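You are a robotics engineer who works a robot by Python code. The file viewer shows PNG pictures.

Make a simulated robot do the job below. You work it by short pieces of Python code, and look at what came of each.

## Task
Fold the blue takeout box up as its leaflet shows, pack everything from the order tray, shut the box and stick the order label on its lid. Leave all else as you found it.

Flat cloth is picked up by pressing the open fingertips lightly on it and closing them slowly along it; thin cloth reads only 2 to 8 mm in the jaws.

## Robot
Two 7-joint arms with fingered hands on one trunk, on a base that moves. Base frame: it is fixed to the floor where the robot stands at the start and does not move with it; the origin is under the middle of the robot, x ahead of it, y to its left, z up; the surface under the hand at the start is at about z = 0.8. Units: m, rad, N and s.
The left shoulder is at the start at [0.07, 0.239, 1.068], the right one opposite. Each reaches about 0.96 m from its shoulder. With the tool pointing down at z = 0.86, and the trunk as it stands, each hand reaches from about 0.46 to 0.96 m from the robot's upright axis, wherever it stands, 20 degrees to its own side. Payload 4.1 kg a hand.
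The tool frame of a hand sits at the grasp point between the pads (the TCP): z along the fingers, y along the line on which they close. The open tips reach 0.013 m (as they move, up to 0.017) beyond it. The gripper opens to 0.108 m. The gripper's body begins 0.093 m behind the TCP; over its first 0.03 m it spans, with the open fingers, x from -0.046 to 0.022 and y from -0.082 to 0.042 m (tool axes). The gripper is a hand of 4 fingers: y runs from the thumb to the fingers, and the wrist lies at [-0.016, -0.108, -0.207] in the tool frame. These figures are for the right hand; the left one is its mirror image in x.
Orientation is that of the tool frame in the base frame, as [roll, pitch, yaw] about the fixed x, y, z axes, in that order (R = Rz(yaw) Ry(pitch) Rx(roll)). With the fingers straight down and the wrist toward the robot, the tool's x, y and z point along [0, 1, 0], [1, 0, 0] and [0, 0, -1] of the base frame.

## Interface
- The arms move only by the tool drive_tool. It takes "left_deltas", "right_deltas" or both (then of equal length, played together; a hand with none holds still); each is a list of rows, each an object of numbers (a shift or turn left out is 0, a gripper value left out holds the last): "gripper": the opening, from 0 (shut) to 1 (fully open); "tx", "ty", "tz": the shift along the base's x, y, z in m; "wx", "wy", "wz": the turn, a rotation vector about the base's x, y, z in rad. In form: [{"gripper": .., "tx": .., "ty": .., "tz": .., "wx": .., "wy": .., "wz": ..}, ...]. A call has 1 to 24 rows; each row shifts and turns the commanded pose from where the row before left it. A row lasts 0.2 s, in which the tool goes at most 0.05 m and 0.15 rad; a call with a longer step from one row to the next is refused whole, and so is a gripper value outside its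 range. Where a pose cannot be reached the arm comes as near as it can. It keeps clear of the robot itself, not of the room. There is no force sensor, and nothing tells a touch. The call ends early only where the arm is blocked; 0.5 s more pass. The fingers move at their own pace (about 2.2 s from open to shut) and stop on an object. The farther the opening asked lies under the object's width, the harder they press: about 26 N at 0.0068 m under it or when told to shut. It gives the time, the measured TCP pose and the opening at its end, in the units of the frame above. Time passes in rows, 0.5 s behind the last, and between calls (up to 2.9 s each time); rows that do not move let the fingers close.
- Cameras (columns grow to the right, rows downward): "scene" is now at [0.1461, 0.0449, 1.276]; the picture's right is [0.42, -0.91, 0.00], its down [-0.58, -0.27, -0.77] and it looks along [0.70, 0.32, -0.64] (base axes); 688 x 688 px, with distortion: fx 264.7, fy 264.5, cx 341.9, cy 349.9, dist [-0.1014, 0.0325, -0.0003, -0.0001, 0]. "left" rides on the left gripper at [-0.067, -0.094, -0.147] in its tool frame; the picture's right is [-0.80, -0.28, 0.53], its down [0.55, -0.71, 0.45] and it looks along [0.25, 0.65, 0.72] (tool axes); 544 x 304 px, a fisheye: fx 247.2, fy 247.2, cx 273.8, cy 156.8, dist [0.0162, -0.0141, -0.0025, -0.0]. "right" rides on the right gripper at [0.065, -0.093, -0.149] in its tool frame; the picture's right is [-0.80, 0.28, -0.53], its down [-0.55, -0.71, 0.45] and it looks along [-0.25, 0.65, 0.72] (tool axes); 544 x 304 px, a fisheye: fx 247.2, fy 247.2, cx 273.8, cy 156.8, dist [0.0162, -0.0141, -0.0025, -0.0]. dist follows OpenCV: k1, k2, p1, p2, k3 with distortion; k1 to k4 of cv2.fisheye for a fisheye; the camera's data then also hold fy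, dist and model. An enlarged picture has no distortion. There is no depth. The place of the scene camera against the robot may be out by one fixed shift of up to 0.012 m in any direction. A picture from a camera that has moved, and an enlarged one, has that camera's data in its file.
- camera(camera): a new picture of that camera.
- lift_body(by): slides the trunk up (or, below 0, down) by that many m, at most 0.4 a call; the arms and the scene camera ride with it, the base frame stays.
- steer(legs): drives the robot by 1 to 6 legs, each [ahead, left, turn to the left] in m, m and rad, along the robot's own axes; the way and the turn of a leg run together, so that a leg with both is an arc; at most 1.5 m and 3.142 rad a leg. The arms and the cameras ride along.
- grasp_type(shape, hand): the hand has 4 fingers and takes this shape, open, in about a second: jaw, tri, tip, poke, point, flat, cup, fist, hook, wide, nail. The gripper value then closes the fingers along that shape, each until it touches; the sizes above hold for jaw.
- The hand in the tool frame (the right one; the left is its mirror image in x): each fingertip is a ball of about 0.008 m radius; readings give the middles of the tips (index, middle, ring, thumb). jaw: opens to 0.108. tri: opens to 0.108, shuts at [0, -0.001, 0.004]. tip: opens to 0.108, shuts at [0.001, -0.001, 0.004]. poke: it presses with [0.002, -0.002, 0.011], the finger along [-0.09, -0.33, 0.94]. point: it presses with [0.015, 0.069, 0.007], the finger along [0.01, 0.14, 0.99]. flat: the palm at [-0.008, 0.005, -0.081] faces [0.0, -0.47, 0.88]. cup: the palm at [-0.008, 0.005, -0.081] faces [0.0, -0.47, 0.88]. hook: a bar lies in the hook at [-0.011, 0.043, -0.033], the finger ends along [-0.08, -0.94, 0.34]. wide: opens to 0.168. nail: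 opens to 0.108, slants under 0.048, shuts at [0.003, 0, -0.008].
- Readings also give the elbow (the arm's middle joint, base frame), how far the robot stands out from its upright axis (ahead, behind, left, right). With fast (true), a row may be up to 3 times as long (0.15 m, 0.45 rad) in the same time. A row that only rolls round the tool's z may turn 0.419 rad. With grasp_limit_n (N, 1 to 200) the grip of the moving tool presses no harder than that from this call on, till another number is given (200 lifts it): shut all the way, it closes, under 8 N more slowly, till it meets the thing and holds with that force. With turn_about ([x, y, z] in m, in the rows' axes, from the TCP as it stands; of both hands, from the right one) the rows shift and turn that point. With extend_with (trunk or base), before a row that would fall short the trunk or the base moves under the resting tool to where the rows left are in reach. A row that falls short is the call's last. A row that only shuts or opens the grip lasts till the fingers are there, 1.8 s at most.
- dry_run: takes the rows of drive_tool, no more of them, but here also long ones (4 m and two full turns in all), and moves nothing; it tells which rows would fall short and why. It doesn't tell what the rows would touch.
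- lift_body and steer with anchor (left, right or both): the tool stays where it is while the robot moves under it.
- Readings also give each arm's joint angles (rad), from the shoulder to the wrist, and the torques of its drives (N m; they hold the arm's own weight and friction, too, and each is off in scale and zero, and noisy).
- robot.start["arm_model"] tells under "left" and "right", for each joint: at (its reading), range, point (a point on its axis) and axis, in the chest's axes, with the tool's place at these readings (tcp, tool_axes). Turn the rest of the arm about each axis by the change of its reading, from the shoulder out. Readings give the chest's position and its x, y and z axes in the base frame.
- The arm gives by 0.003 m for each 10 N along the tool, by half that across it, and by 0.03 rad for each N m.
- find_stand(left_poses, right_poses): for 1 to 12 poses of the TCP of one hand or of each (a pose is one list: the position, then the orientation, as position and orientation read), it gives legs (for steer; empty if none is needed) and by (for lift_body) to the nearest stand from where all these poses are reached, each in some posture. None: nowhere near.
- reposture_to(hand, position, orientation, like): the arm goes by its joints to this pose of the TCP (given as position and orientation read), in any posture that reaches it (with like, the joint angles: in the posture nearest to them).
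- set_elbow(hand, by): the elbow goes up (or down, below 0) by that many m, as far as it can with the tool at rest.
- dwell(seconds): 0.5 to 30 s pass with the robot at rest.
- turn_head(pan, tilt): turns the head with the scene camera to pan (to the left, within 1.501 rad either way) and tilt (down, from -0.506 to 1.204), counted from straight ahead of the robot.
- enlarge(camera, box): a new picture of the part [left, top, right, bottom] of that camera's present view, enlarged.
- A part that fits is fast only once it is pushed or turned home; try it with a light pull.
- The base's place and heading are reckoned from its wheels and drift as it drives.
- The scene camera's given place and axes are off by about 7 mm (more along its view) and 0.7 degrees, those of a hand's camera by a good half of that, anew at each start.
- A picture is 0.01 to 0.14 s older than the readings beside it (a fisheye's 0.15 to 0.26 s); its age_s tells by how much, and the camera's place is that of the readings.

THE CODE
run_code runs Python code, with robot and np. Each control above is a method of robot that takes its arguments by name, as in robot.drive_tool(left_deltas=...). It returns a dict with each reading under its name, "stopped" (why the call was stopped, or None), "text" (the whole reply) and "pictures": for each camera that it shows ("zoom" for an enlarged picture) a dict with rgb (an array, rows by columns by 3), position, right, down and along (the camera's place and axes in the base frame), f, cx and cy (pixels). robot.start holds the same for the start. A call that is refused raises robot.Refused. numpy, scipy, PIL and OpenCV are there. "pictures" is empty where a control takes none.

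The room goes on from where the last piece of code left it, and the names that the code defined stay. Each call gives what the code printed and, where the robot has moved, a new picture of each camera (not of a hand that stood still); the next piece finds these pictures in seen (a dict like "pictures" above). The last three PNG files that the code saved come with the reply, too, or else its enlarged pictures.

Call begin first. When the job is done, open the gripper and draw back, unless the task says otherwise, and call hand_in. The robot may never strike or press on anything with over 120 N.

Request:
begin()

```text
The code runs in /workdir/runs/start0.
clock: 0.0
left_position: [0.4684, 0.5135, 1.0936]
left_orientation: [-3.138, 0.001, 1.572]
left_finger_gap: 0.1074
left_shape: jaw
left_fingertips: [[-0.009, 0.0611, 0.005], [0.0104, 0.062, 0.0037], [0.0279, 0.062, 0.0002], [0.0065, -0.0607, 0.0017]]
left_joint angles: [-0.003, 1.6, 0.682, 2.117, 1.606, -1.585, 0.562]
left_joint torques: [10.38, 22.53, 9.09, -1.8, -1.43, 0.29, 0.18]
left_elbow: [0.0939, 0.6185, 1.0995]
right_position: [0.6207, 0.0903, 1.0827]
right_orientation: [-3.141, 0.001, 1.571]
right_finger_gap: 0.1078
right_shape: jaw
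right_fingertips: [[0.0086, 0.0606, 0.0039], [-0.0103, 0.0619, 0.0047], [-0.0282, 0.0619, 0.0006], [-0.0072, -0.0604, 0.0028]]
right_joint angles: [1.866, 0.527, -1.107, 1.379, -1.888, 1.641, -1.932]
right_joint torques: [21.47, 11.89, 10.91, -3.1, 0.2, -0.17, -0.15]
right_elbow: [0.451, -0.2501, 1.2319]
trunk travel left (down, up): [-0.575, 0.365]
robot x, y, heading: [0.0041, -0.0019, 0.002]
stands out: [0.703, 0.289, 0.695, 0.32]
chest position: [0.0033, 0.0027, 1.0685]
chest axes: [[1.0, 0.0, -0.0035], [0.0, 1.0, -0.0023], [0.0035, 0.0023, 1.0]]
head pan, tilt: [0.429, 0.689]
at 0 s; pictures: scene, right, left
```

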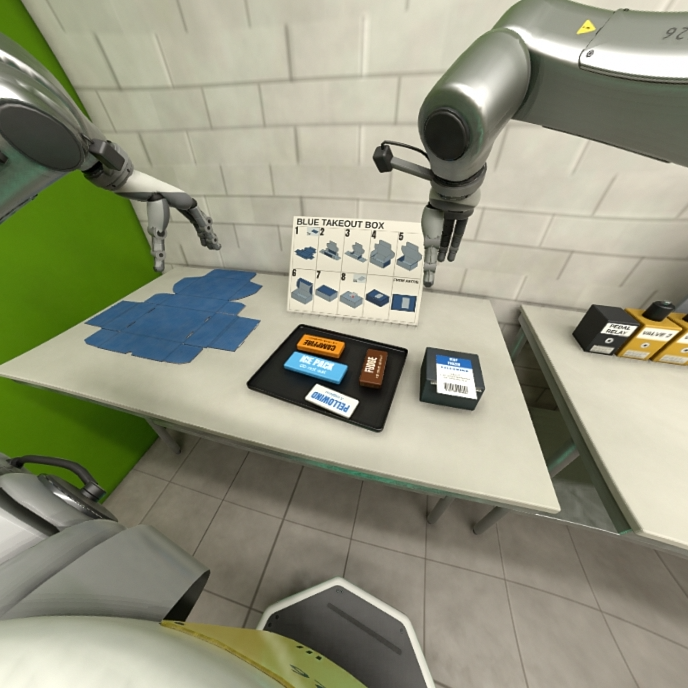

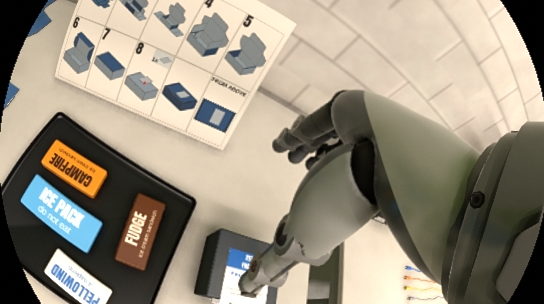

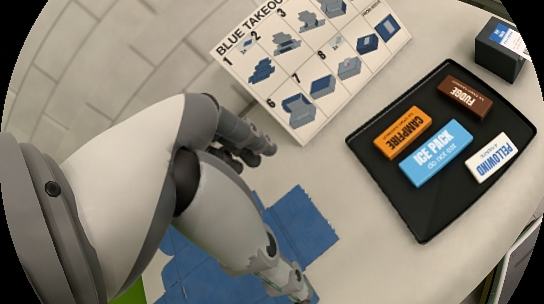

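```python
from PIL import Image
import json
print(robot.start.keys())
print(robot.start['arm_model'])
def sv(p,name):
    Image.fromarray(p['rgb']).save(name)
def zoom(cam,box,name):
    r=robot.enlarge(camera=cam,box=box)
    p=r['pictures']['zoom']; sv(p,name); return p
z1=zoom('scene',[280,205,430,335],'z1.png')
print(z1['rgb'].shape,{k:v for k,v in z1.items() if k!='rgb'})
z2=zoom('scene',[75,225,275,385],'z2.png')
z3=zoom('scene',[240,300,500,450],'z3.png')
```

```text
dict_keys(['stopped', 'text', 'clock', 'left_position', 'left_orientation', 'left_finger_gap', 'left_shape', 'left_fingertips', 'left_joint angles', 'left_joint torques', 'left_elbow', 'right_position', 'right_orientation', 'right_finger_gap', 'right_shape', 'right_fingertips', 'right_joint angles', 'right_joint torques', 'right_elbow', 'trunk travel left (down, up)', 'robot x, y, heading', 'stands out', 'chest position', 'chest axes', 'head pan, tilt', 'pictures', 'arm_model'])
{'left': {'at': [-0.00349, 1.60047, 0.68155, 2.11656, 1.60588, -1.58424, 0.56287], 'range': [[-1.15192, 2.96706], [-0.40143, 2.56563], [-2.56563, 2.56563], [0.03491, 2.51327], [-2.86234, 2.86234], [-2.00713, 2.00713], [-3.00197, 3.00197]], 'point': [[0.0663, 0.1632, 0.0009], [0.0662, 0.2368, 0.0011], [0.0661, 0.3516, 0.0047], [0.0903, 0.6189, 0.0331], [0.1732, 0.589, 0.0994], [0.3499, 0.5239, 0.2379], [0.3833, 0.524, 0.1941]], 'axis': [[0.001, -0.9547, -0.2977], [1.0, 0.001, 0.0001], [0.001, -0.9995, -0.0319], [0.6301, 0.0254, -0.7761], [-0.6642, 0.5353, -0.5217], [-0.424, -0.8446, -0.3268], [-0.6066, -0.0031, 0.795]], 'slides': [False, False, False, False, False, False, False], 'tcp': [0.4594, 0.5084, 0.0315], 'tool_axes': [[-0.0002, 1.0, 0.0037], [1.0, 0.0002, 0.006], [0.006, 0.0037, -1.0]]}, 'right': {'at': [1.86611, 0.52761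, -1.10584, 1.37951, -1.88932, 1.64026, -1.93121], 'range': [[-1.15192, 2.96706], [-0.40143, 2.56563], [-2.56563, 2.56563], [0.03491, 2.51327], [-2.86234, 2.86234], [-2.00713, 2.00713], [-3.00197, 3.00197]], 'point': [[0.0663, -0.1681, 0.0002], [0.087, -0.2334, 0.0269], [0.1939, -0.2487, 0.066], [0.4454, -0.2534, 0.1639], [0.4989, -0.1649, 0.2019], [0.5038, 0.0676, 0.2261], [0.5371, 0.0677, 0.1824]], 'axis': [[-0.001, -0.956, 0.2934], [0.2943, -0.2806, -0.9136], [0.9308, -0.1326, 0.3405], [-0.3602, -0.1754, 0.9162], [0.2376, 0.9325, 0.2719], [-0.744, 0.3547, -0.5663], [0.6065, 0.0028, -0.7951]], 'slides': [False, False, False, False, False, False, False], 'tcp': [0.6132, 0.0845, 0.0198], 'tool_axes': [[0.0, 1.0, 0.0035], [1.0, -0.0001, 0.0059], [0.0059, 0.0035, -1.0]]}}
(688, 688, 3) {'position': array([0.1461, 0.0449, 1.276 ]), 'right': array([ 4.164e-01, -9.092e-01,  6.000e-04]), 'down': array([-0.5813, -0.2667, -0.7687]), 'along': array([ 0.6991,  0.3197, -0.6396]), 'f': 1170.3, 'cx': 282.9, 'cy': 710.2, 'age_s': 0.035}
at 0 s; pictures: z1.png, z2.png, z3.png
```

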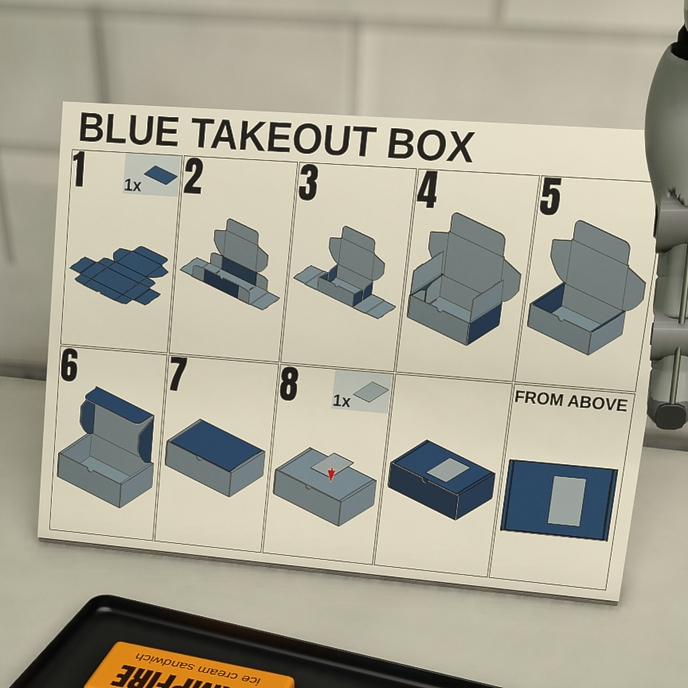

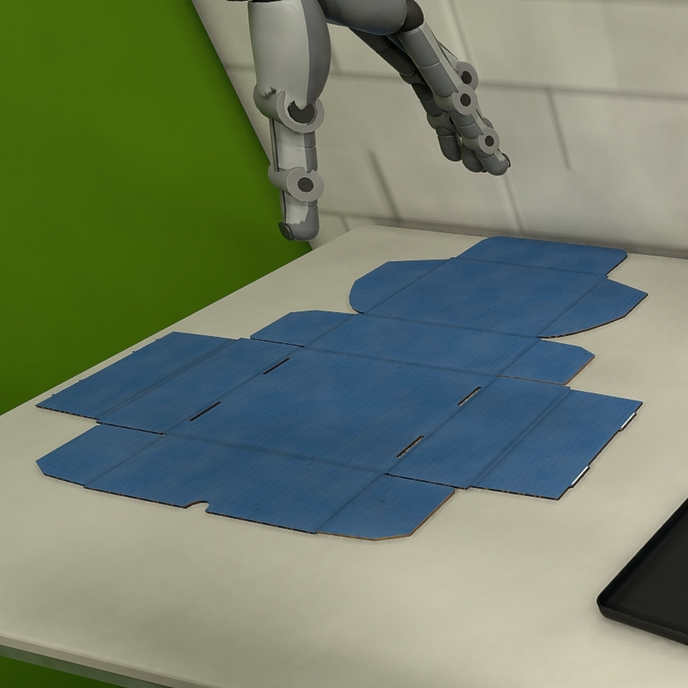

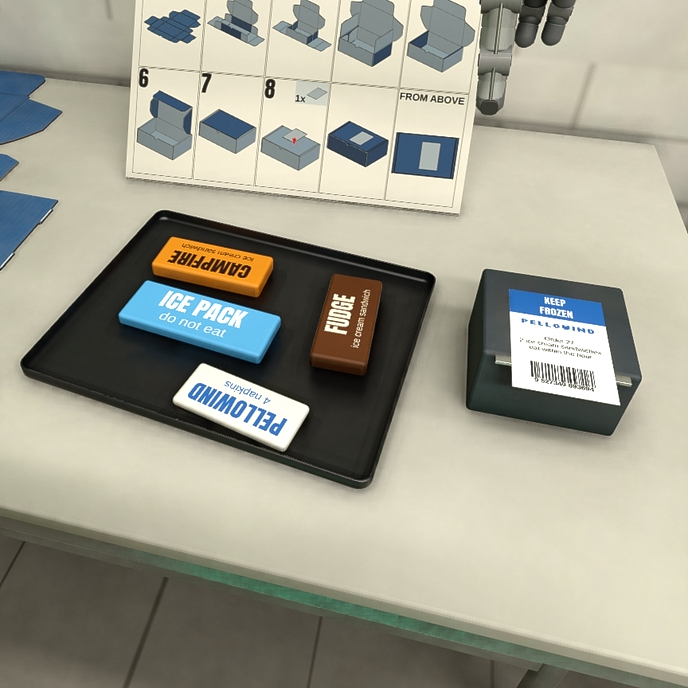

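```python
z1=zoom('scene',[315,230,375,285],'z1.png')
z2=zoom('scene',[365,230,425,285],'z2.png')
z3=zoom('scene',[285,268,345,323],'z3.png')
```

```text
at 0 s; pictures: z1.png, z2.png, z3.png
```

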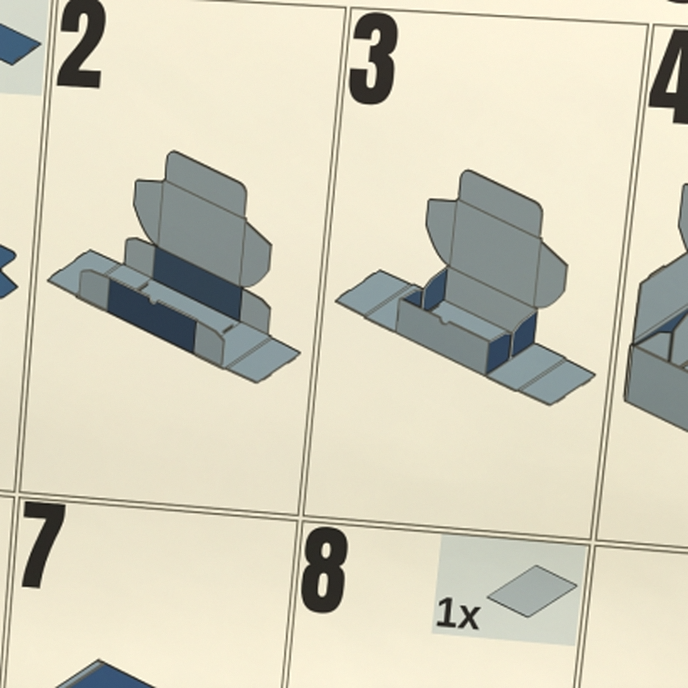

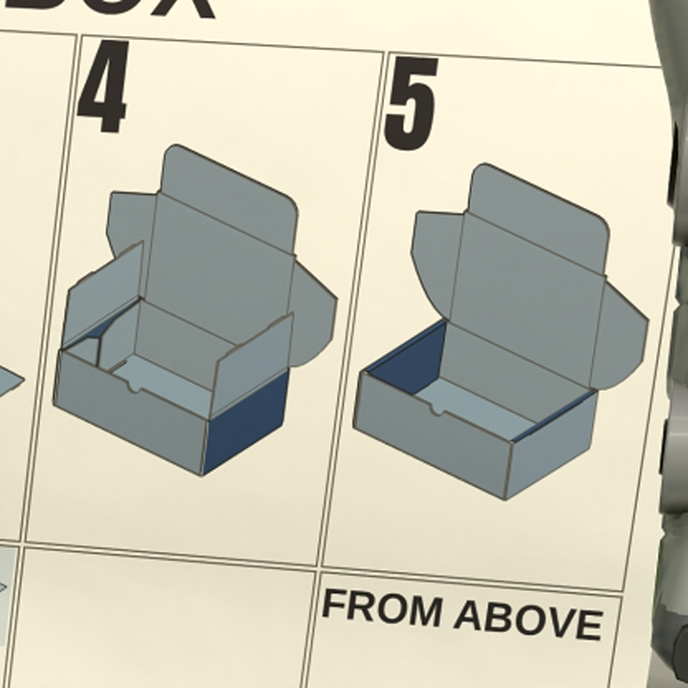

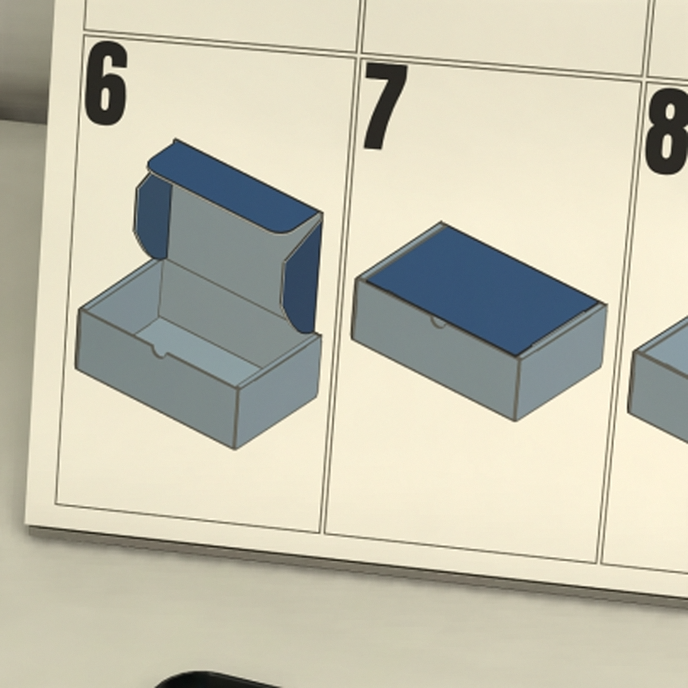

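```python
import cv2, time
from scipy.spatial.transform import Rotation as Rot
np.set_printoptions(precision=4,suppress=True,linewidth=150)
for k,p in robot.start['pictures'].items():
    print(k,{a:b for a,b in p.items() if a!='rgb'})
def camR(p): return np.array([p['right'],p['down'],p['along']],float).T
def Kmat(p): return np.array([[p['f'],0,p['cx']],[0,p.get('fy',p['f']),p['cy']],[0,0,1.]])
def ray(p,uv):
    uv=np.array(uv,float).reshape(-1,1,2)
    K=Kmat(p)
    if p.get('dist') is not None and 'fish' in str(p.get('model','')):
        n=cv2.fisheye.undistortPoints(uv,K,np.array(p['dist'],float)[:4]).reshape(-1,2)
    elif p.get('dist') is not None:
        n=cv2.undistortPointsIter(uv,K,np.array(p['dist'],float),None,None,(3,100,1e-9)).reshape(-1,2)
    else:
        n=(uv.reshape(-1,2)-[p['cx'],p['cy']])/p['f']
    d=np.c_[n,np.ones(len(n))]@camR(p).T
    return d/np.linalg.norm(d,axis=1)[:,None]
def onz(p,uv,z):
    d=ray(p,uv); o=np.array(p['position'],float)
    t=(z-o[2])/d[:,2]
    return o+d*t[:,None]
def proj(p,X):
    X=np.array(X,float).reshape(-1,3)
    c=(X-np.array(p['position']))@camR(p)
    K=Kmat(p)
    if p.get('dist') is not None and 'fish' in str(p.get('model','')):
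        r=np.hypot(c[:,0],c[:,1]); th=np.arctan2(r,c[:,2]); k=p['dist']
        thd=th*(1+k[0]*th**2+k[1]*th**4+k[2]*th**6+k[3]*th**8)
        s=thd/np.maximum(r,1e-9)
        return np.c_[K[0,0]*c[:,0]*s+K[0,2],K[1,1]*c[:,1]*s+K[1,2]]
    elif p.get('dist') is not None:
        return cv2.projectPoints(c.reshape(-1,1,3),np.zeros(3),np.zeros(3),K,np.array(p['dist'],float))[0].reshape(-1,2)
    return c[:,:2]/c[:,2:]*p['f']+[p['cx'],p['cy']]
def tri(obs):
    A=np.zeros((3,3));b=np.zeros(3)
    for p,uv in obs:
        d=ray(p,uv)[0];M=np.eye(3)-np.outer(d,d);A+=M;b+=M@np.array(p['position'])
    X=np.linalg.solve(A,b)
    return X,[np.linalg.norm(np.cross(X-np.array(p['position']),ray(p,uv)[0])) for p,uv in obs]
z2=robot.enlarge(camera='scene',box=[75,225,275,385])['pictures']['zoom']
pts={'baseFL':(165,433),'baseFR':(386,473),'baseBR':(498,377),'baseBL':(303,347),'frontwallL':(85,487),'frontwallR':(318,531),'lidBL':(360,313),'lidBR':(540,338),'lidFL':(457,257),'lidFR':(607,277),'tuckL':(488,238),'tuckR':(627,251),'sideRF':(559,499),'sideRB':(642,402),'sideLF':(37,405),'sideLB':(172,332)}
for k,v in pts.items(): print(k,onz(z2,v,0.803)[0])
s=robot.start['pictures']['scene']
for k,v in {'tableFR':(560,511),'tableBR':(490,297),'tableBL':(177,264),'tableFL':(0,374),'tableL':(0,363),'trayFL':(248,386),'trayFR':(381,431),'trayBR':(408,349),'trayBL':(300,324),'leafL':(287,311),'leafR':(417,326),'disp':(450,385)}.items(): print(k,onz(s,v,0.8)[0])
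```

```text
scene {'position': array([0.1461, 0.0449, 1.276 ]), 'right': array([ 0.4164, -0.9092,  0.0006]), 'down': array([-0.5813, -0.2667, -0.7687]), 'along': array([ 0.6991,  0.3197, -0.6396]), 'f': 264.7, 'cx': 341.9, 'cy': 349.9, 'fy': 264.5, 'dist': array([-0.1014,  0.0325, -0.0003, -0.0001,  0.    ]), 'model': 'radial', 'age_s': 0.035}
right {'position': array([0.5291, 0.1547, 1.2323]), 'right': array([ 0.284 , -0.7968,  0.5334]), 'down': array([-0.7057, -0.5503, -0.4463]), 'along': array([ 0.6491, -0.2496, -0.7185]), 'f': 247.2, 'cx': 273.8, 'cy': 156.8, 'fy': 247.2, 'dist': array([ 0.0162, -0.0141, -0.0025, -0.    ]), 'model': 'fisheye', 'age_s': 0.245}
left {'position': array([0.3741, 0.4463, 1.2416]), 'right': array([-0.283 , -0.7983, -0.5317]), 'down': array([-0.7071,  0.5482, -0.4467]), 'along': array([ 0.648 ,  0.2496, -0.7195]), 'f': 247.2, 'cx': 273.8, 'cy': 156.8, 'fy': 247.2, 'dist': array([ 0.0162, -0.0141, -0.0025, -0.    ]), 'model': 'fisheye', 'age_s': 0.237}
baseFL [0.4476 0.9798 0.803 ]
baseFR [0.4934 0.7265 0.803 ]
baseBR [0.6641 0.7594 0.803 ]
baseBL [0.6196 1.0124 0.803 ]
frontwallL [0.3645 0.9581 0.803 ]
frontwallR [0.4123 0.7112 0.803 ]
lidBL [0.7052 1.0256 0.803 ]
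lidBR [0.7495 0.7799 0.803 ]
lidFL [0.8766 1.0479 0.803 ]
lidFR [0.9126 0.8174 0.803 ]
tuckL [0.9438 1.0593 0.803 ]
tuckR [0.9909 0.8474 0.803 ]
sideRF [0.5313 0.5537 0.803 ]
sideRB [0.6896 0.5857 0.803 ]
sideLF [0.4233 1.1522 0.803 ]
sideLB [0.579  1.1857 0.803 ]
tableFR [ 0.4314 -0.2322  0.8   ]
tableBR [ 1.1972 -0.1054  0.8   ]
tableBL [0.9318 1.3061 0.8   ]
tableFL [0.1866 1.0819 0.8   ]
tableL [0.2068 1.1429 0.8   ]
trayFL [0.4451 0.434  0.8   ]
trayFR [0.461  0.0997 0.8   ]
trayBR [0.7483 0.1138 0.8   ]
trayBL [0.7283 0.4586 0.8   ]
leafL [0.778  0.5417 0.8   ]
leafR [0.8745 0.1149 0.8   ]
disp [ 0.6544 -0.0157  0.8   ]
at 0 s; pictures: 008_zoom.png
```

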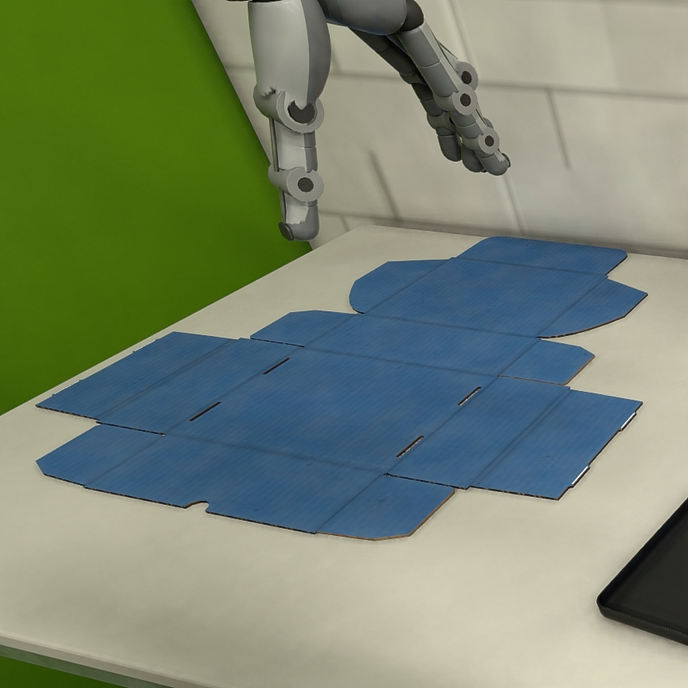

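```python
r=robot.turn_head(pan=1.3,tilt=0.8)
print(r['text'])
a=robot.camera(camera='scene')['pictures']['scene']; sv(a,'a.png')
r=robot.turn_head(pan=-1.0,tilt=0.8)
b=robot.camera(camera='scene')['pictures']['scene']; sv(b,'b.png')
r=robot.turn_head(pan=0.9,tilt=0.7)
```

```text
clock: 1.6
left_position: [0.4679, 0.5138, 1.0933]
left_orientation: [-3.138, 0.003, 1.572]
left_finger_gap: 0.1074
left_shape: jaw
left_fingertips: [[-0.009, 0.0611, 0.005], [0.0104, 0.062, 0.0037], [0.0279, 0.062, 0.0002], [0.0065, -0.0607, 0.0017]]
left_joint angles: [-0.003, 1.599, 0.682, 2.117, 1.606, -1.587, 0.562]
left_joint torques: [10.35, 22.47, 9.14, -1.57, -1.43, 0.34, 0.15]
left_elbow: [0.0939, 0.6185, 1.0995]
right_position: [0.6209, 0.0903, 1.0829]
right_orientation: [-3.141, 0.001, 1.571]
right_finger_gap: 0.1078
right_shape: jaw
right_fingertips: [[0.0086, 0.0606, 0.0039], [-0.0103, 0.0619, 0.0047], [-0.0282, 0.0619, 0.0006], [-0.0072, -0.0604, 0.0028]]
right_joint angles: [1.868, 0.527, -1.107, 1.377, -1.888, 1.641, -1.934]
right_joint torques: [21.89, 11.87, 9.83, -2.93, 0.38, -0.2, -0.27]
right_elbow: [0.4498, -0.2504, 1.2307]
trunk travel left (down, up): [-0.575, 0.365]
robot x, y, heading: [0.0041, -0.0019, 0.002]
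stands out: [0.703, 0.289, 0.695, 0.32]
chest position: [0.0032, 0.0027, 1.0685]
chest axes: [[1.0, 0.0, -0.0034], [0.0, 1.0, -0.0023], [0.0034, 0.0023, 1.0]]
head pan, tilt: [1.302, 0.799]
at 6 s; pictures: scene, a.png, b.png
```

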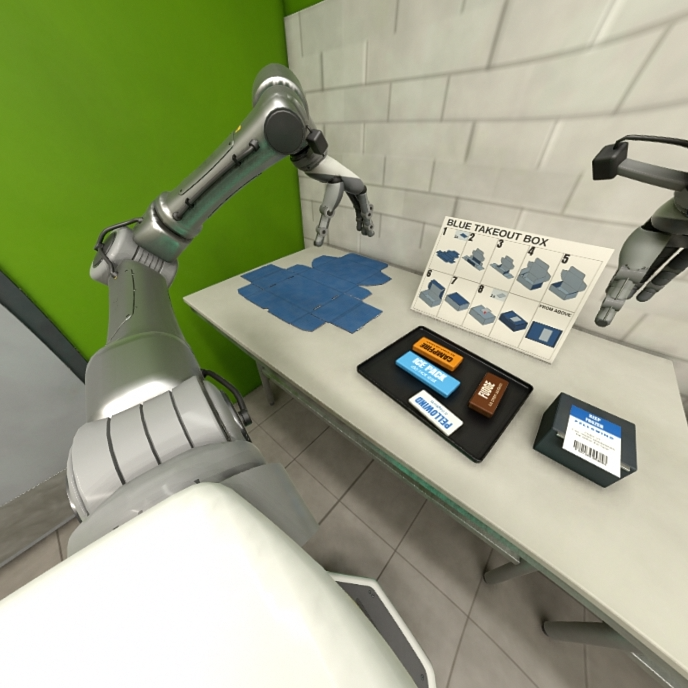

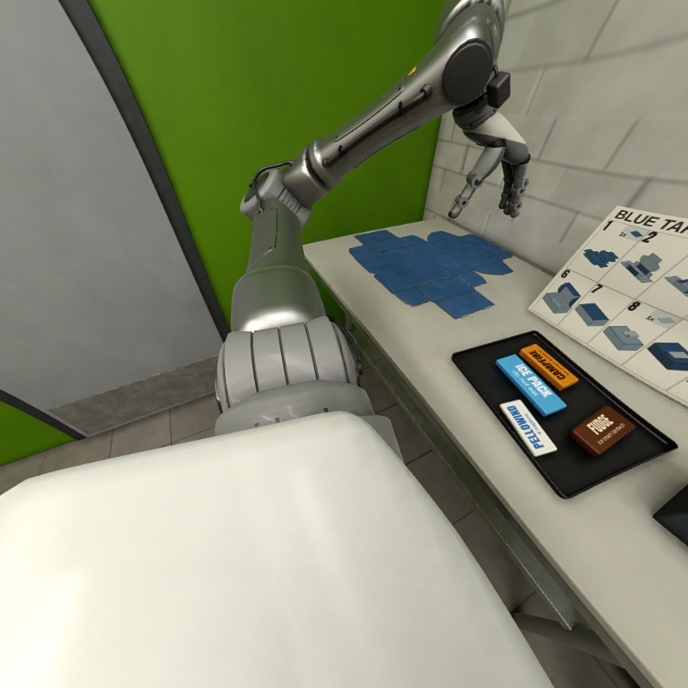

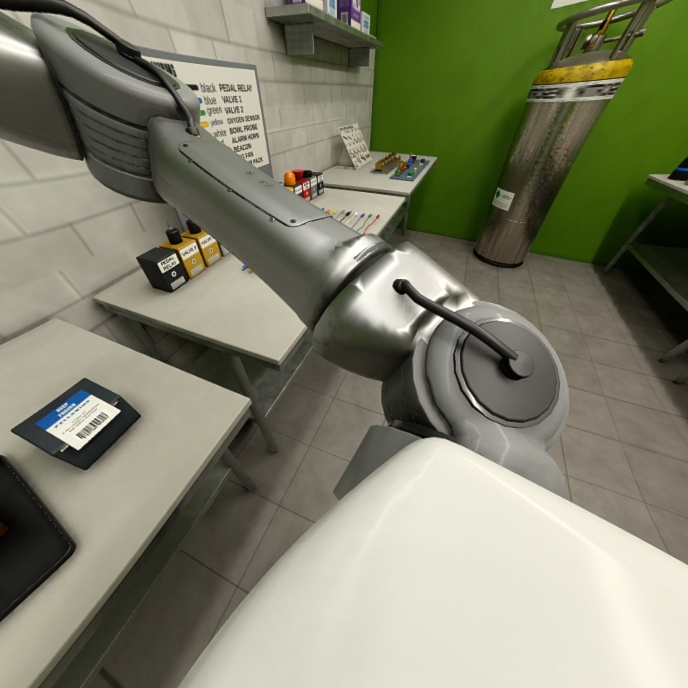

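```python
print('wall floor',onz(a,[(0,467),(85,438),(215,393)],0.0))
c=seen['scene']
print('wall floor',onz(c,[(0,565),(70,527),(260,385)],0.0))
print('table',onz(c,[(183,298),(305,249),(665,687)],0.8))
print('table',onz(a,[(302,246),(428,220)],0.8))
print('table',onz(b,[(250,400),(55,319)],0.8))
print(tri([(c,(183,298)),(a,(302,246))]))
```

```text
wall floor [[-1.4263  0.9539  0.    ]
 [-1.0966  1.0114  0.    ]
 [-0.4109  1.1357  0.    ]]
wall floor [[-0.7998  1.0714  0.    ]
 [-0.6188  1.0602  0.    ]
 [ 0.4124  1.3111  0.    ]]
table [[ 0.1816  1.1311  0.8   ]
 [ 0.8153  1.268   0.8   ]
 [ 0.3843 -0.1558  0.8   ]]
table [[0.1984 1.139  0.8   ]
 [0.8484 1.279  0.8   ]]
table [[ 0.4317 -0.231   0.8   ]
 [ 1.1449 -0.0978  0.8   ]]
(array([0.1624, 0.8217, 0.9407]), [np.float64(0.0006511025807805062), np.float64(0.0006511025807805984)])
at 6 s; pictures: none, as the robot has not moved
```

```python
AM=robot.start['arm_model']
def fk_chest(hand,q):
    m=AM[hand]; R=np.eye(3); t=np.zeros(3); pts=[]; axs=[]
    for i in range(7):
        a=np.array(m['axis'][i]); a=a/np.linalg.norm(a); p=np.array(m['point'][i])
        pts.append(R@p+t); axs.append(R@a)
        Ri=Rot.from_rotvec(a*(q[i]-m['at'][i])).as_matrix()
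        t=t+R@(p-Ri@p); R=R@Ri
    return R@np.array(m['tcp'])+t, R@np.array(m['tool_axes']).T, np.array(pts), np.array(axs)
S=dict(r)
def fk(hand,q,st=None):
    st=st or S
    C=np.array(st['chest axes']).T; c=np.array(st['chest position'])
    p,R,pts,axs=fk_chest(hand,q)
    return C@p+c, C@R, pts@C.T+c, axs@C.T
for h in ('left','right'):
    p,R,pts,axs=fk(h,S[h+'_joint angles'])
    print(h,p,S[h+'_position'],Rot.from_matrix(R).as_euler('xyz'),S[h+'_orientation']);print(pts)
d=robot.dry_run(left_deltas=[{'tx':0.05,'ty':-0.2}])
print(d['text'])
print(d.keys())
```

```text
left [0.4623 0.5114 1.0969] [0.4679, 0.5138, 1.0933] [ 3.1405 -0.0018  1.5706] [-3.138, 0.003, 1.572]
[[0.0696 0.1659 1.0688]
 [0.0695 0.2395 1.0688]
 [0.0694 0.3543 1.072 ]
 [0.0938 0.6217 1.0993]
 [0.1768 0.592  1.1655]
 [0.3538 0.5273 1.3038]
 [0.387  0.5273 1.2598]]
right [0.6167 0.0872 1.0865] [0.6209, 0.0903, 1.0829] [3.1395 0.0011 1.5713] [-3.141, 0.001, 1.571]
[[ 0.0696 -0.1654  1.0689]
 [ 0.0904 -0.2306  1.0957]
 [ 0.1974 -0.2457  1.1346]
 [ 0.4491 -0.2499  1.2321]
 [ 0.5028 -0.1614  1.2697]
 [ 0.5081  0.0712  1.2933]
 [ 0.5412  0.0711  1.2495]]
every row is in reach
left fingertips at the last pose, as now bent (base frame): [[0.577, 0.303, 1.091], [0.578, 0.322, 1.091], [0.578, 0.34, 1.095], [0.455, 0.319, 1.093]]
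dict_keys(['stopped', 'text', 'every row is in reach', 'left fingertips at the last pose, as now bent (base frame)', 'pictures'])
at 6 s; pictures: scene
```

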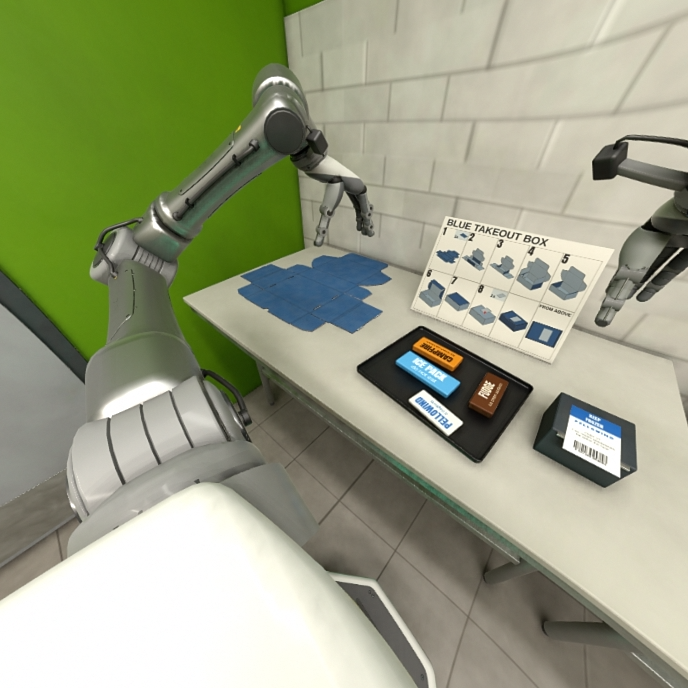

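```python
from scipy.optimize import least_squares
TH=np.radians(10.6)
def Rz(a): return Rot.from_rotvec([0,0,a]).as_matrix()
def Ry(a): return Rot.from_rotvec([0,a,0]).as_matrix()
def Rx(a): return Rot.from_rotvec([a,0,0]).as_matrix()
D=np.radians
R0=np.array([[0,1,0],[1,0,0],[0,0,-1.]]).T
def ik_chest(hand,p,R,q0,w=0.02,qn=None):
    rg=np.array(AM[hand]['range']); q0=np.clip(q0,rg[:,0]+0.031,rg[:,1]-0.031)
    qn=q0 if qn is None else qn
    def f(q):
        pp,RR,_,_=fk_chest(hand,q)
        return np.r_[(pp-p)*10,Rot.from_matrix(RR@R.T).as_rotvec()*2,w*(q-qn)]
    s=least_squares(f,q0,bounds=(rg[:,0]+0.03,rg[:,1]-0.03),max_nfev=60)
    return s.x,np.linalg.norm(s.fun[:3])/10,np.linalg.norm(s.fun[3:6])/2
def iks(hand,p,R,n=25,seed=0):
    rg=np.array(AM[hand]['range']); rs=np.random.RandomState(seed); out=[]
    for i in range(n):
        q,e1,e2=ik_chest(hand,p,R,rg[:,0]+rs.rand(7)*(rg[:,1]-rg[:,0]),w=0.003)
        if e1<0.002 and e2<0.01:
            mg=np.min(np.minimum(q-rg[:,0],rg[:,1]-q))
            out.append((q,fk_chest(hand,q)[2][3],mg))
    return out
t=time.time()
for zc in (1.07,1.25,1.4):
    o=iks('left',np.array([0.55,0.15,0.82-zc]),R0)
    print(zc)
    for q,e,mg in sorted(o,key=lambda x:x[1][1]): print('  ',q.round(2),e.round(2),round(mg,2))
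print(time.time()-t)
```

```text
1.07
   [ 0.5  -0.37  0.    2.15 -0.45 -1.94 -0.1 ] [ 0.25  0.08 -0.3 ] 0.03
   [ 0.49 -0.32 -0.04  2.16 -0.41 -1.96 -0.05] [ 0.25  0.1  -0.31] 0.05
   [ 0.47 -0.32  0.34  2.3   2.83  1.97  2.74] [ 0.25  0.11 -0.32] 0.03
   [ 0.47 -0.32  0.34  2.3   2.83  1.97  2.74] [ 0.25  0.11 -0.32] 0.03
   [ 0.48 -0.28 -0.08  2.17 -0.37 -1.98  0.  ] [ 0.25  0.11 -0.32] 0.03
   [ 0.56  0.46 -0.57  2.31  0.3  -1.98  0.91] [ 0.3   0.37 -0.28] 0.03
   [ 0.56  0.46 -0.57  2.31  0.3  -1.98  0.91] [ 0.3   0.37 -0.28] 0.03
   [ 0.56  0.46 -0.57  2.31  0.3  -1.98  0.92] [ 0.3   0.37 -0.28] 0.03
   [ 0.62  0.57 -0.28  2.15 -2.64  1.91 -2.45] [ 0.32  0.41 -0.24] 0.1
   [ 0.62  0.57 -0.28  2.15 -2.63  1.9  -2.44] [ 0.32  0.41 -0.24] 0.1
   [ 1.86  1.02 -2.25  2.37  0.56 -1.    2.16] [0.38 0.43 0.16] 0.14
   [ 1.62  1.07 -1.65  2.1  -2.18  1.14 -1.55] [0.39 0.46 0.11] 0.41
   [ 0.77  0.82 -0.89  2.36  0.55 -1.75  1.33] [ 0.34  0.47 -0.16] 0.15
   [ 0.77  0.83 -0.89  2.36  0.55 -1.75  1.34] [ 0.34  0.47 -0.16] 0.15
   [ 1.47  1.08 -1.47  2.1  -2.2   1.23 -1.63] [0.38 0.47 0.07] 0.41
   [ 1.14  1.03 -1.05  2.11 -2.27  1.45 -1.84] [ 0.37  0.49 -0.02] 0.4
   [ 1.14  1.03 -1.05  2.11 -2.27  1.45 -1.84] [ 0.37  0.49 -0.02] 0.4
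   [ 1.06  1.03 -1.25  2.39  0.64 -1.52  1.6 ] [ 0.36  0.5  -0.05] 0.13
1.25
   [ 0.13 -0.37 -0.05  1.94 -0.37 -1.41 -0.05] [ 0.14  0.1  -0.35] 0.03
   [ 0.11 -0.18 -0.21  1.96 -0.28 -1.46  0.16] [ 0.14  0.16 -0.37] 0.22
   [ 0.11 -0.16 -0.23  1.96 -0.27 -1.47  0.18] [ 0.14  0.17 -0.37] 0.24
   [ 0.13  0.03 -0.37  1.98 -0.18 -1.5   0.39] [ 0.15  0.23 -0.37] 0.43
   [ 0.15  0.11 -0.43  1.99 -0.13 -1.5   0.48] [ 0.16  0.26 -0.37] 0.5
   [ 0.17  0.16 -0.47  2.   -0.11 -1.51  0.54] [ 0.16  0.28 -0.37] 0.5
   [ 0.26  0.41 -0.68  2.03  0.02 -1.49  0.84] [ 0.19  0.37 -0.34] 0.49
   [ 0.31  0.5  -0.76  2.04  0.06 -1.48  0.95] [ 0.21  0.39 -0.32] 0.47
   [ 0.38  0.59 -0.51  1.97 -2.83  1.45 -2.39] [ 0.24  0.43 -0.29] 0.03
   [ 0.42  0.63 -0.56  1.96 -2.81  1.43 -2.34] [ 0.25  0.44 -0.27] 0.05
   [ 1.29  0.88 -2.06  2.09  0.23 -1.1   2.13] [ 0.41  0.44 -0.03] 0.42
   [ 1.08  0.9  -1.45  1.94 -2.6   1.17 -1.6 ] [ 0.38  0.46 -0.08] 0.26
   [ 0.58  0.78 -1.16  2.08  0.19 -1.38  1.38] [ 0.28  0.47 -0.23] 0.44
   [ 0.89  0.89 -1.2   1.94 -2.63  1.25 -1.78] [ 0.35  0.47 -0.13] 0.23
   [ 0.7   0.83 -0.96  1.95 -2.68  1.32 -1.97] [ 0.32  0.47 -0.18] 0.18
   [ 0.84  0.88 -1.14  1.95 -2.64  1.27 -1.83] [ 0.34  0.48 -0.14] 0.22
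1.4
   [ 0.04 -0.37  0.05  1.58 -0.34 -0.96 -0.05] [ 0.11  0.1  -0.35] 0.03
   [ 0.02 -0.27 -0.07  1.59 -0.32 -0.99  0.08] [ 0.11  0.13 -0.37] 0.13
   [ 0.02 -0.21 -0.14  1.59 -0.3  -1.    0.17] [ 0.11  0.15 -0.37] 0.2
   [ 0.02 -0.13 -0.22  1.6  -0.28 -1.02  0.26] [ 0.11  0.18 -0.38] 0.27
   [ 0.03 -0.   -0.35  1.6  -0.24 -1.04  0.43] [ 0.11  0.23 -0.38] 0.4
   [ 0.09  0.19 -0.56  1.62 -0.18 -1.06  0.69] [ 0.13  0.29 -0.37] 0.6
   [ 0.1   0.22 -0.6   1.62 -0.17 -1.07  0.73] [ 0.13  0.3  -0.37] 0.63
   [ 0.26  0.48 -0.93  1.65 -0.08 -1.07  1.12] [ 0.19  0.39 -0.33] 0.86
   [ 0.94  0.71 -1.59  1.62 -2.83  0.98 -1.48] [ 0.38  0.42 -0.16] 0.03
   [ 0.94  0.71 -1.59  1.62 -2.83  0.98 -1.48] [ 0.38  0.42 -0.16] 0.03
   [ 0.94  0.71 -1.59  1.62 -2.83  0.98 -1.49] [ 0.38  0.42 -0.16] 0.03
   [ 0.94  0.71 -1.59  1.62 -2.83  0.98 -1.49] [ 0.38  0.42 -0.16] 0.03
   [ 0.94  0.71 -1.58  1.62 -2.83  0.98 -1.49] [ 0.38  0.42 -0.16] 0.03
   [ 0.94  0.71 -1.58  1.62 -2.83  0.98 -1.49] [ 0.38  0.42 -0.16] 0.03
   [ 0.97  0.71 -1.98  1.69  0.04 -0.97  2.13] [ 0.38  0.42 -0.16] 0.58
   [ 0.94  0.72 -1.94  1.69  0.04 -0.98  2.09] [ 0.37  0.42 -0.16] 0.63
18.50242257118225
at 6 s; pictures: none, as the robot has not moved
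```

```python
_AX={h:np.array(AM[h]['axis'])/np.linalg.norm(AM[h]['axis'],axis=1)[:,None] for h in AM}
_PT={h:np.array(AM[h]['point']) for h in AM}
def _sk(a): return np.array([[0,-a[2],a[1]],[a[2],0,-a[0]],[-a[1],a[0],0]])
_K={h:[_sk(a) for a in _AX[h]] for h in AM}; _K2={h:[k@k for k in _K[h]] for h in AM}
_I=np.eye(3)
def fk_chest(hand,q):
    m=AM[hand]; R=_I; t=np.zeros(3); pts=np.empty((7,3)); axs=np.empty((7,3))
    for i in range(7):
        p=_PT[hand][i]; pts[i]=R@p+t; axs[i]=R@_AX[hand][i]
        a=q[i]-m['at'][i]; Ri=_I+np.sin(a)*_K[hand][i]+(1-np.cos(a))*_K2[hand][i]
        t=t+R@(p-Ri@p); R=R@Ri
    return R@np.array(m['tcp'])+t, R@np.array(m['tool_axes']).T, pts, axs
def rv(R): return cv2.Rodrigues(np.ascontiguousarray(R,dtype=float))[0].ravel()
def ik_chest(hand,p,R,q0,it=60,center=0.0):
    rg=np.array(AM[hand]['range']); lo=rg[:,0]+0.03; hi=rg[:,1]-0.03; q=np.clip(np.array(q0,float),lo,hi)
    for k in range(it):
        pp,RR,pts,axs=fk_chest(hand,q)
        e=np.r_[p-pp,0.3*rv(R@RR.T)]
        if np.linalg.norm(e)<2e-4: break
        J=np.r_[np.cross(axs,pp-pts).T,0.3*axs.T]
        act=np.ones(7)
        for _ in range(3):
            Ja=J*act; dq=Ja.T@np.linalg.solve(Ja@Ja.T+1e-4*np.eye(6),e)
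            bad=((q<=lo+1e-6)&(dq<0))|((q>=hi-1e-6)&(dq>0))
            if not bad.any(): break
            act[bad]=0
        n=np.abs(dq).max()
        if n>0.4: dq*=0.4/n
        q=np.clip(q+dq,lo,hi)
    return q,np.linalg.norm(e[:3]),np.linalg.norm(e[3:])/0.3
def iks(hand,p,R,n=25,seed=0):
    rg=np.array(AM[hand]['range']); rs=np.random.RandomState(seed); out=[]
    for i in range(n):
        q,e1,e2=ik_chest(hand,p,R,rg[:,0]+rs.rand(7)*(rg[:,1]-rg[:,0]))
        if e1<0.002 and e2<0.01:
            mg=np.min(np.minimum(q-rg[:,0],rg[:,1]-q))
            out.append((q,fk_chest(hand,q)[2][3],mg))
    return out
r=robot.lift_body(by=0.28); S=dict(r)
print(r['left_position'],r['right_position'],r['chest position'])
t=time.time()
QN=np.array([0.3,0.4,-0.7,2.0,0,-1.6,0.85])
for h,sg in (('left',1),('right',-1)):
    print(h,ik_chest(h,np.array([0.56,0.22*sg,-0.28]),R0,QN))
print(time.time()-t)
```

```text
[0.4685, 0.5144, 1.3727] [0.6211, 0.0898, 1.3624] [0.005, 0.0029, 1.3449]
left (array([ 0.4131,  0.5154, -0.4088,  2.2751,  0.3183, -1.8353,  0.7431]), np.float64(6.5100415742589885e-06), np.float64(1.4927825317306299e-05))
right (array([ 0.4201,  0.5079, -0.4172,  2.2745,  0.3095, -1.8452,  0.7451]), np.float64(6.166989399318005e-06), np.float64(1.4710216215580325e-05))
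0.11154031753540039
at 10 s; pictures: scene, right, left
```

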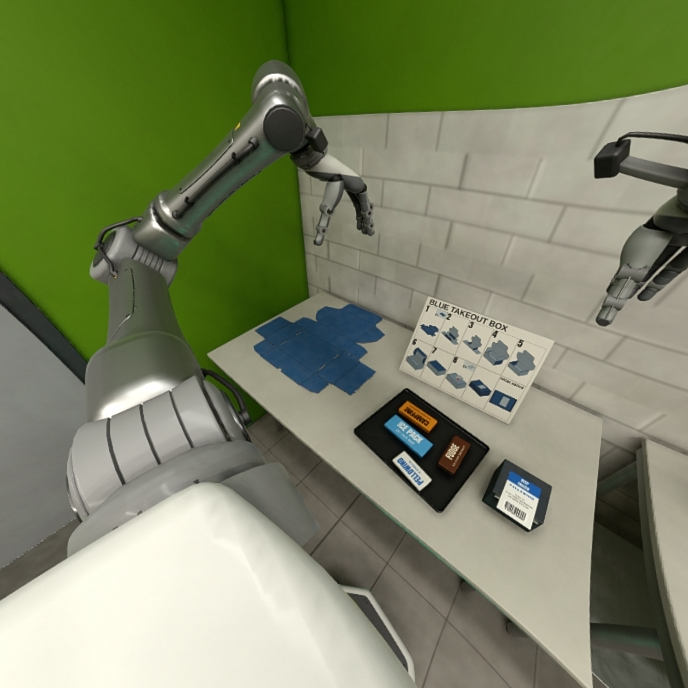

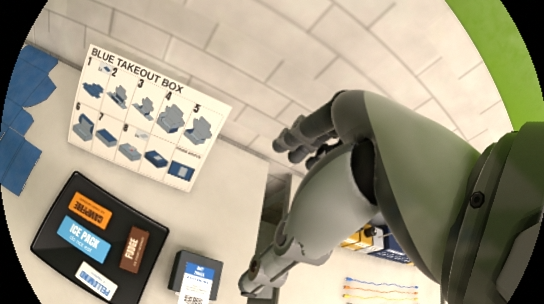

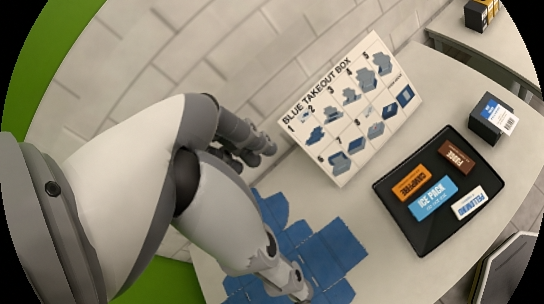

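```python
REF=dict(seen)
def eul(R): return [float(x) for x in Rot.from_matrix(R).as_euler('xyz')]
def Rof(e): return Rot.from_euler('xyz',e).as_matrix()
def upd(r):
    global S
    S=dict(S); S.update({k:v for k,v in r.items() if k!='pictures'})
    if r.get('stopped'): print('STOPPED',r['stopped'])
    return r
def tochest(p,R):
    C=np.array(S['chest axes']).T; c=np.array(S['chest position'])
    return C.T@(np.array(p)-c),C.T@R
for h,sg in (('left',1),('right',-1)):
    p=np.array([0.57,0.26*sg,1.10]); R=Ry(D(-15))@R0
    q,e1,e2=ik_chest(h,*tochest(p,R),QN); print(q,e1,e2)
    r=upd(robot.reposture_to(hand=h,position=p.tolist(),orientation=eul(R),like=q.tolist()))
print(r['text'])
```

```text
[ 0.307   0.637  -0.3738  2.3849  0.1976 -1.5994  0.7518] 3.3507550624362176e-05 2.047846800253342e-05
[ 0.2958  0.6396 -0.3786  2.3849  0.19   -1.5879  0.7538] 3.041634684607936e-05 1.7730941734252037e-05
clock: 18.7
left_position: [0.5707, 0.259, 1.1002]
left_orientation: [2.88, 0.002, 1.572]
left_finger_gap: 0.1078
left_shape: jaw
left_fingertips: [[-0.009, 0.0611, 0.005], [0.0104, 0.062, 0.0037], [0.0279, 0.062, 0.0002], [0.0065, -0.0607, 0.0017]]
left_joint angles: [0.365, 0.885, -0.555, 2.403, 0.241, -1.491, 1.023]
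left_joint torques: [16.74, 12.08, 8.27, 3.36, -1.78, 0.26, 0.1]
left_elbow: [0.2187, 0.515, 1.1246]
right_position: [0.5689, -0.2595, 1.0992]
right_orientation: [2.881, -0.003, 1.568]
right_finger_gap: 0.1078
right_shape: jaw
right_fingertips: [[0.0086, 0.0606, 0.0039], [-0.0103, 0.0619, 0.0047], [-0.0282, 0.0619, 0.0006], [-0.0072, -0.0604, 0.0028]]
right_joint angles: [0.361, 0.885, -0.55, 2.405, 0.244, -1.491, 1.021]
right_joint torques: [12.45, 13.81, 8.78, 2.99, -1.26, 0.57, -0.19]
right_elbow: [0.2186, -0.5139, 1.1217]
trunk travel left (down, up): [-0.855, 0.085]
robot x, y, heading: [0.0041, -0.0019, 0.002]
stands out: [0.644, 0.289, 0.596, 0.596]
chest position: [0.0047, 0.0002, 1.349]
chest axes: [[1.0, 0.0, -0.0029], [0.0, 1.0, 0.0], [0.0029, 0.0, 1.0]]
head pan, tilt: [0.899, 0.702]
at 19 s; pictures: scene, right, left
```

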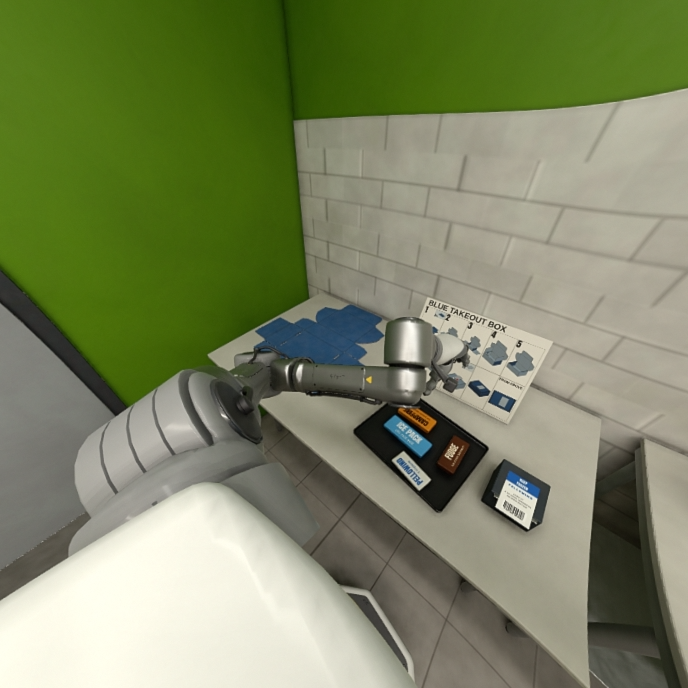

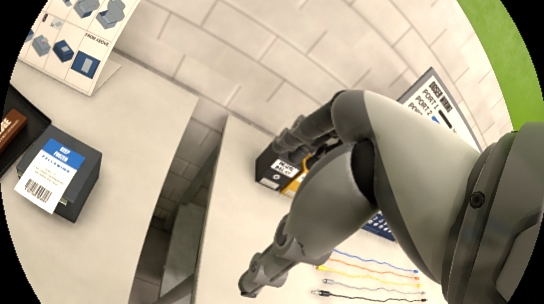

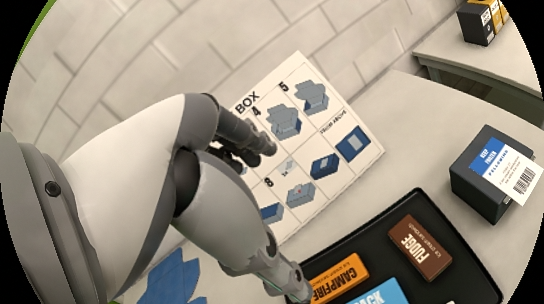

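```python
CMD={}
def sync(h=None):
    for k in ([h] if h else ['left','right']):
        CMD[k]=(np.array(S[k+'_position'],float),Rof(S[k+'_orientation']))
def st(hs=('left','right')):
    for h in hs:
        print(h,'p',np.array(S[h+'_position']),'e',np.array(S[h+'_orientation']),'gap',S[h+'_finger_gap'],'elb',np.array(S[h+'_elbow']).round(2),'q',np.array(S[h+'_joint angles']).round(2))
    print('out',S['stands out'],'chest',S['chest position'],'base',S['robot x, y, heading'])
for h in ('left','right'):
    r=upd(robot.set_elbow(hand=h,by=-0.15))
st()
r=upd(robot.drive_tool(left_deltas=[{'tx':0.02,'ty':0.0,'tz':-0.01}]*5)); st(['left'])
r=upd(robot.drive_tool(left_deltas=[{'wz':-0.1}]*8)); st(['left'])
r=upd(robot.drive_tool(left_deltas=[{'wz':0.1}]*8)); st(['left'])
r=upd(robot.drive_tool(left_deltas=[{'tx':-0.02,'ty':0.0,'tz':0.01}]*5)); st(['left'])
print(r['text'])
```

```text
left p [0.5699 0.2596 1.0989] e [2.88  0.002 1.572] gap 0.1078 elb [0.22 0.3  1.  ] q [ 0.29  0.19 -0.12  2.36  0.02 -1.72  0.27]
right p [ 0.5694 -0.2592  1.1011] e [ 2.882 -0.001  1.574] gap 0.1078 elb [ 0.21 -0.3   0.99] q [ 0.29  0.19 -0.11  2.36  0.03 -1.72  0.27]
out [0.645, 0.289, 0.364, 0.364] chest [0.0047, 0.0011, 1.3476] base [0.0041, -0.0019, 0.002]
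left p [0.6693 0.2607 1.0495] e [2.882 0.002 1.572] gap 0.1078 elb [0.25 0.31 1.01] q [ 0.38  0.24 -0.14  1.99  0.05 -1.44  0.32]
out [0.746, 0.289, 0.379, 0.366] chest [0.0057, -0.0007, 1.3481] base [0.0041, -0.0019, 0.002]
left p [0.67   0.261  1.0505] e [ 2.883 -0.004  0.766] gap 0.1078 elb [0.26 0.42 1.07] q [ 0.44  0.54 -0.05  1.87  1.02 -1.35 -0.35]
out [0.744, 0.289, 0.497, 0.365] chest [0.0045, 0.001, 1.348] base [0.0041, -0.0019, 0.002]
left p [0.6694 0.2596 1.0497] e [2.882 0.005 1.571] gap 0.1078 elb [0.24 0.32 1.01] q [ 0.37  0.26 -0.16  2.    0.07 -1.42  0.35]
out [0.744, 0.289, 0.39, 0.366] chest [0.0049, -0.0, 1.3479] base [0.0041, -0.0019, 0.002]
left p [0.5719 0.2606 1.0999] e [2.88  0.    1.572] gap 0.1078 elb [0.22 0.33 1.  ] q [ 0.29  0.27 -0.16  2.36  0.06 -1.7   0.36]
out [0.646, 0.289, 0.398, 0.366] chest [0.0034, 0.0003, 1.3485] base [0.0041, -0.0019, 0.002]
clock: 29.3
left_position: [0.5719, 0.2606, 1.0999]
left_orientation: [2.88, 0.0, 1.572]
left_finger_gap: 0.1078
left_shape: jaw
left_fingertips: [[-0.009, 0.0611, 0.005], [0.0104, 0.062, 0.0037], [0.0279, 0.062, 0.0002], [0.0065, -0.0607, 0.0017]]
left_joint angles: [0.286, 0.272, -0.159, 2.358, 0.063, -1.7, 0.358]
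left_joint torques: [17.28, 5.1, 2.98, 3.92, -0.89, 0.48, 0.09]
left_elbow: [0.2169, 0.3304, 1.0035]
right_position: [0.5704, -0.2603, 1.0996]
right_orientation: [2.881, 0.002, 1.571]
right_finger_gap: 0.1078
right_shape: jaw
right_fingertips: [[0.0086, 0.0606, 0.0039], [-0.0103, 0.0619, 0.0047], [-0.0282, 0.0619, 0.0006], [-0.0072, -0.0604, 0.0028]]
right_joint angles: [0.291, 0.195, -0.119, 2.356, 0.026, -1.719, 0.274]
right_joint torques: [12.26, 6.95, 2.59, 3.59, -0.43, 1.16, -0.23]
right_elbow: [0.2152, -0.3044, 0.9969]
left joints allow a turn about the tool's z of: [4.538, -1.222]
trunk travel left (down, up): [-0.855, 0.085]
robot x, y, heading: [0.0041, -0.0019, 0.002]
stands out: [0.646, 0.289, 0.398, 0.366]
chest position: [0.0034, 0.0003, 1.3485]
chest axes: [[1.0, 0.0, -0.0028], [0.0, 1.0, -0.0001], [0.0028, 0.0001, 1.0]]
head pan, tilt: [0.899, 0.702]
at 29 s; pictures: scene
```

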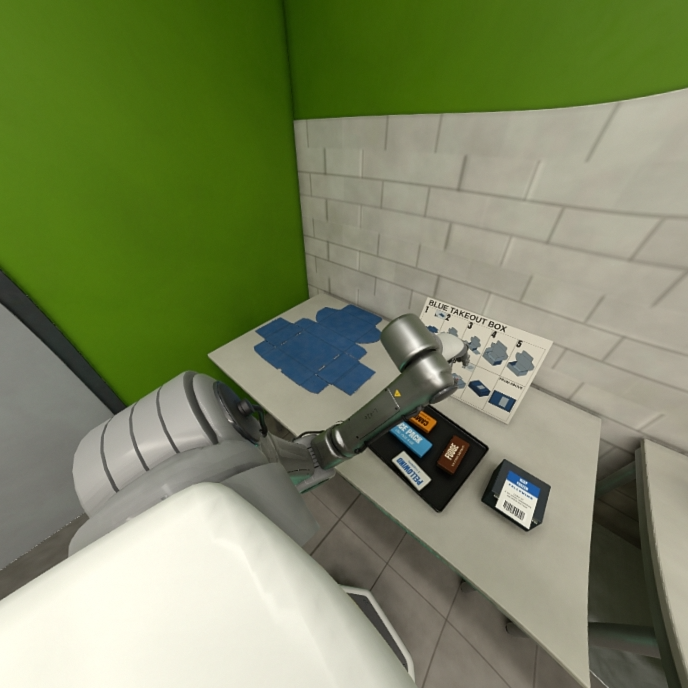

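```python
r=upd(robot.steer(legs=[[-0.03,0,TH],[0,0.58,0]]))
st()
r=upd(robot.turn_head(pan=0.2,tilt=0.85))
```

```text
left p [0.3892 0.9245 1.0989] e [ 2.881 -0.002  1.74 ] gap 0.1078 elb [0.02 0.94 1.  ] q [ 0.29  0.27 -0.16  2.36  0.06 -1.7   0.36]
right p [0.4769 0.4096 1.0993] e [2.882 0.001 1.736] gap 0.1078 elb [0.13 0.31 1.  ] q [ 0.29  0.2  -0.12  2.36  0.03 -1.72  0.27]
out [0.646, 0.289, 0.396, 0.367] chest [-0.1264, 0.5742, 1.3474] base [-0.1333, 0.5742, 0.164]
at 35 s; pictures: scene, right, left
```

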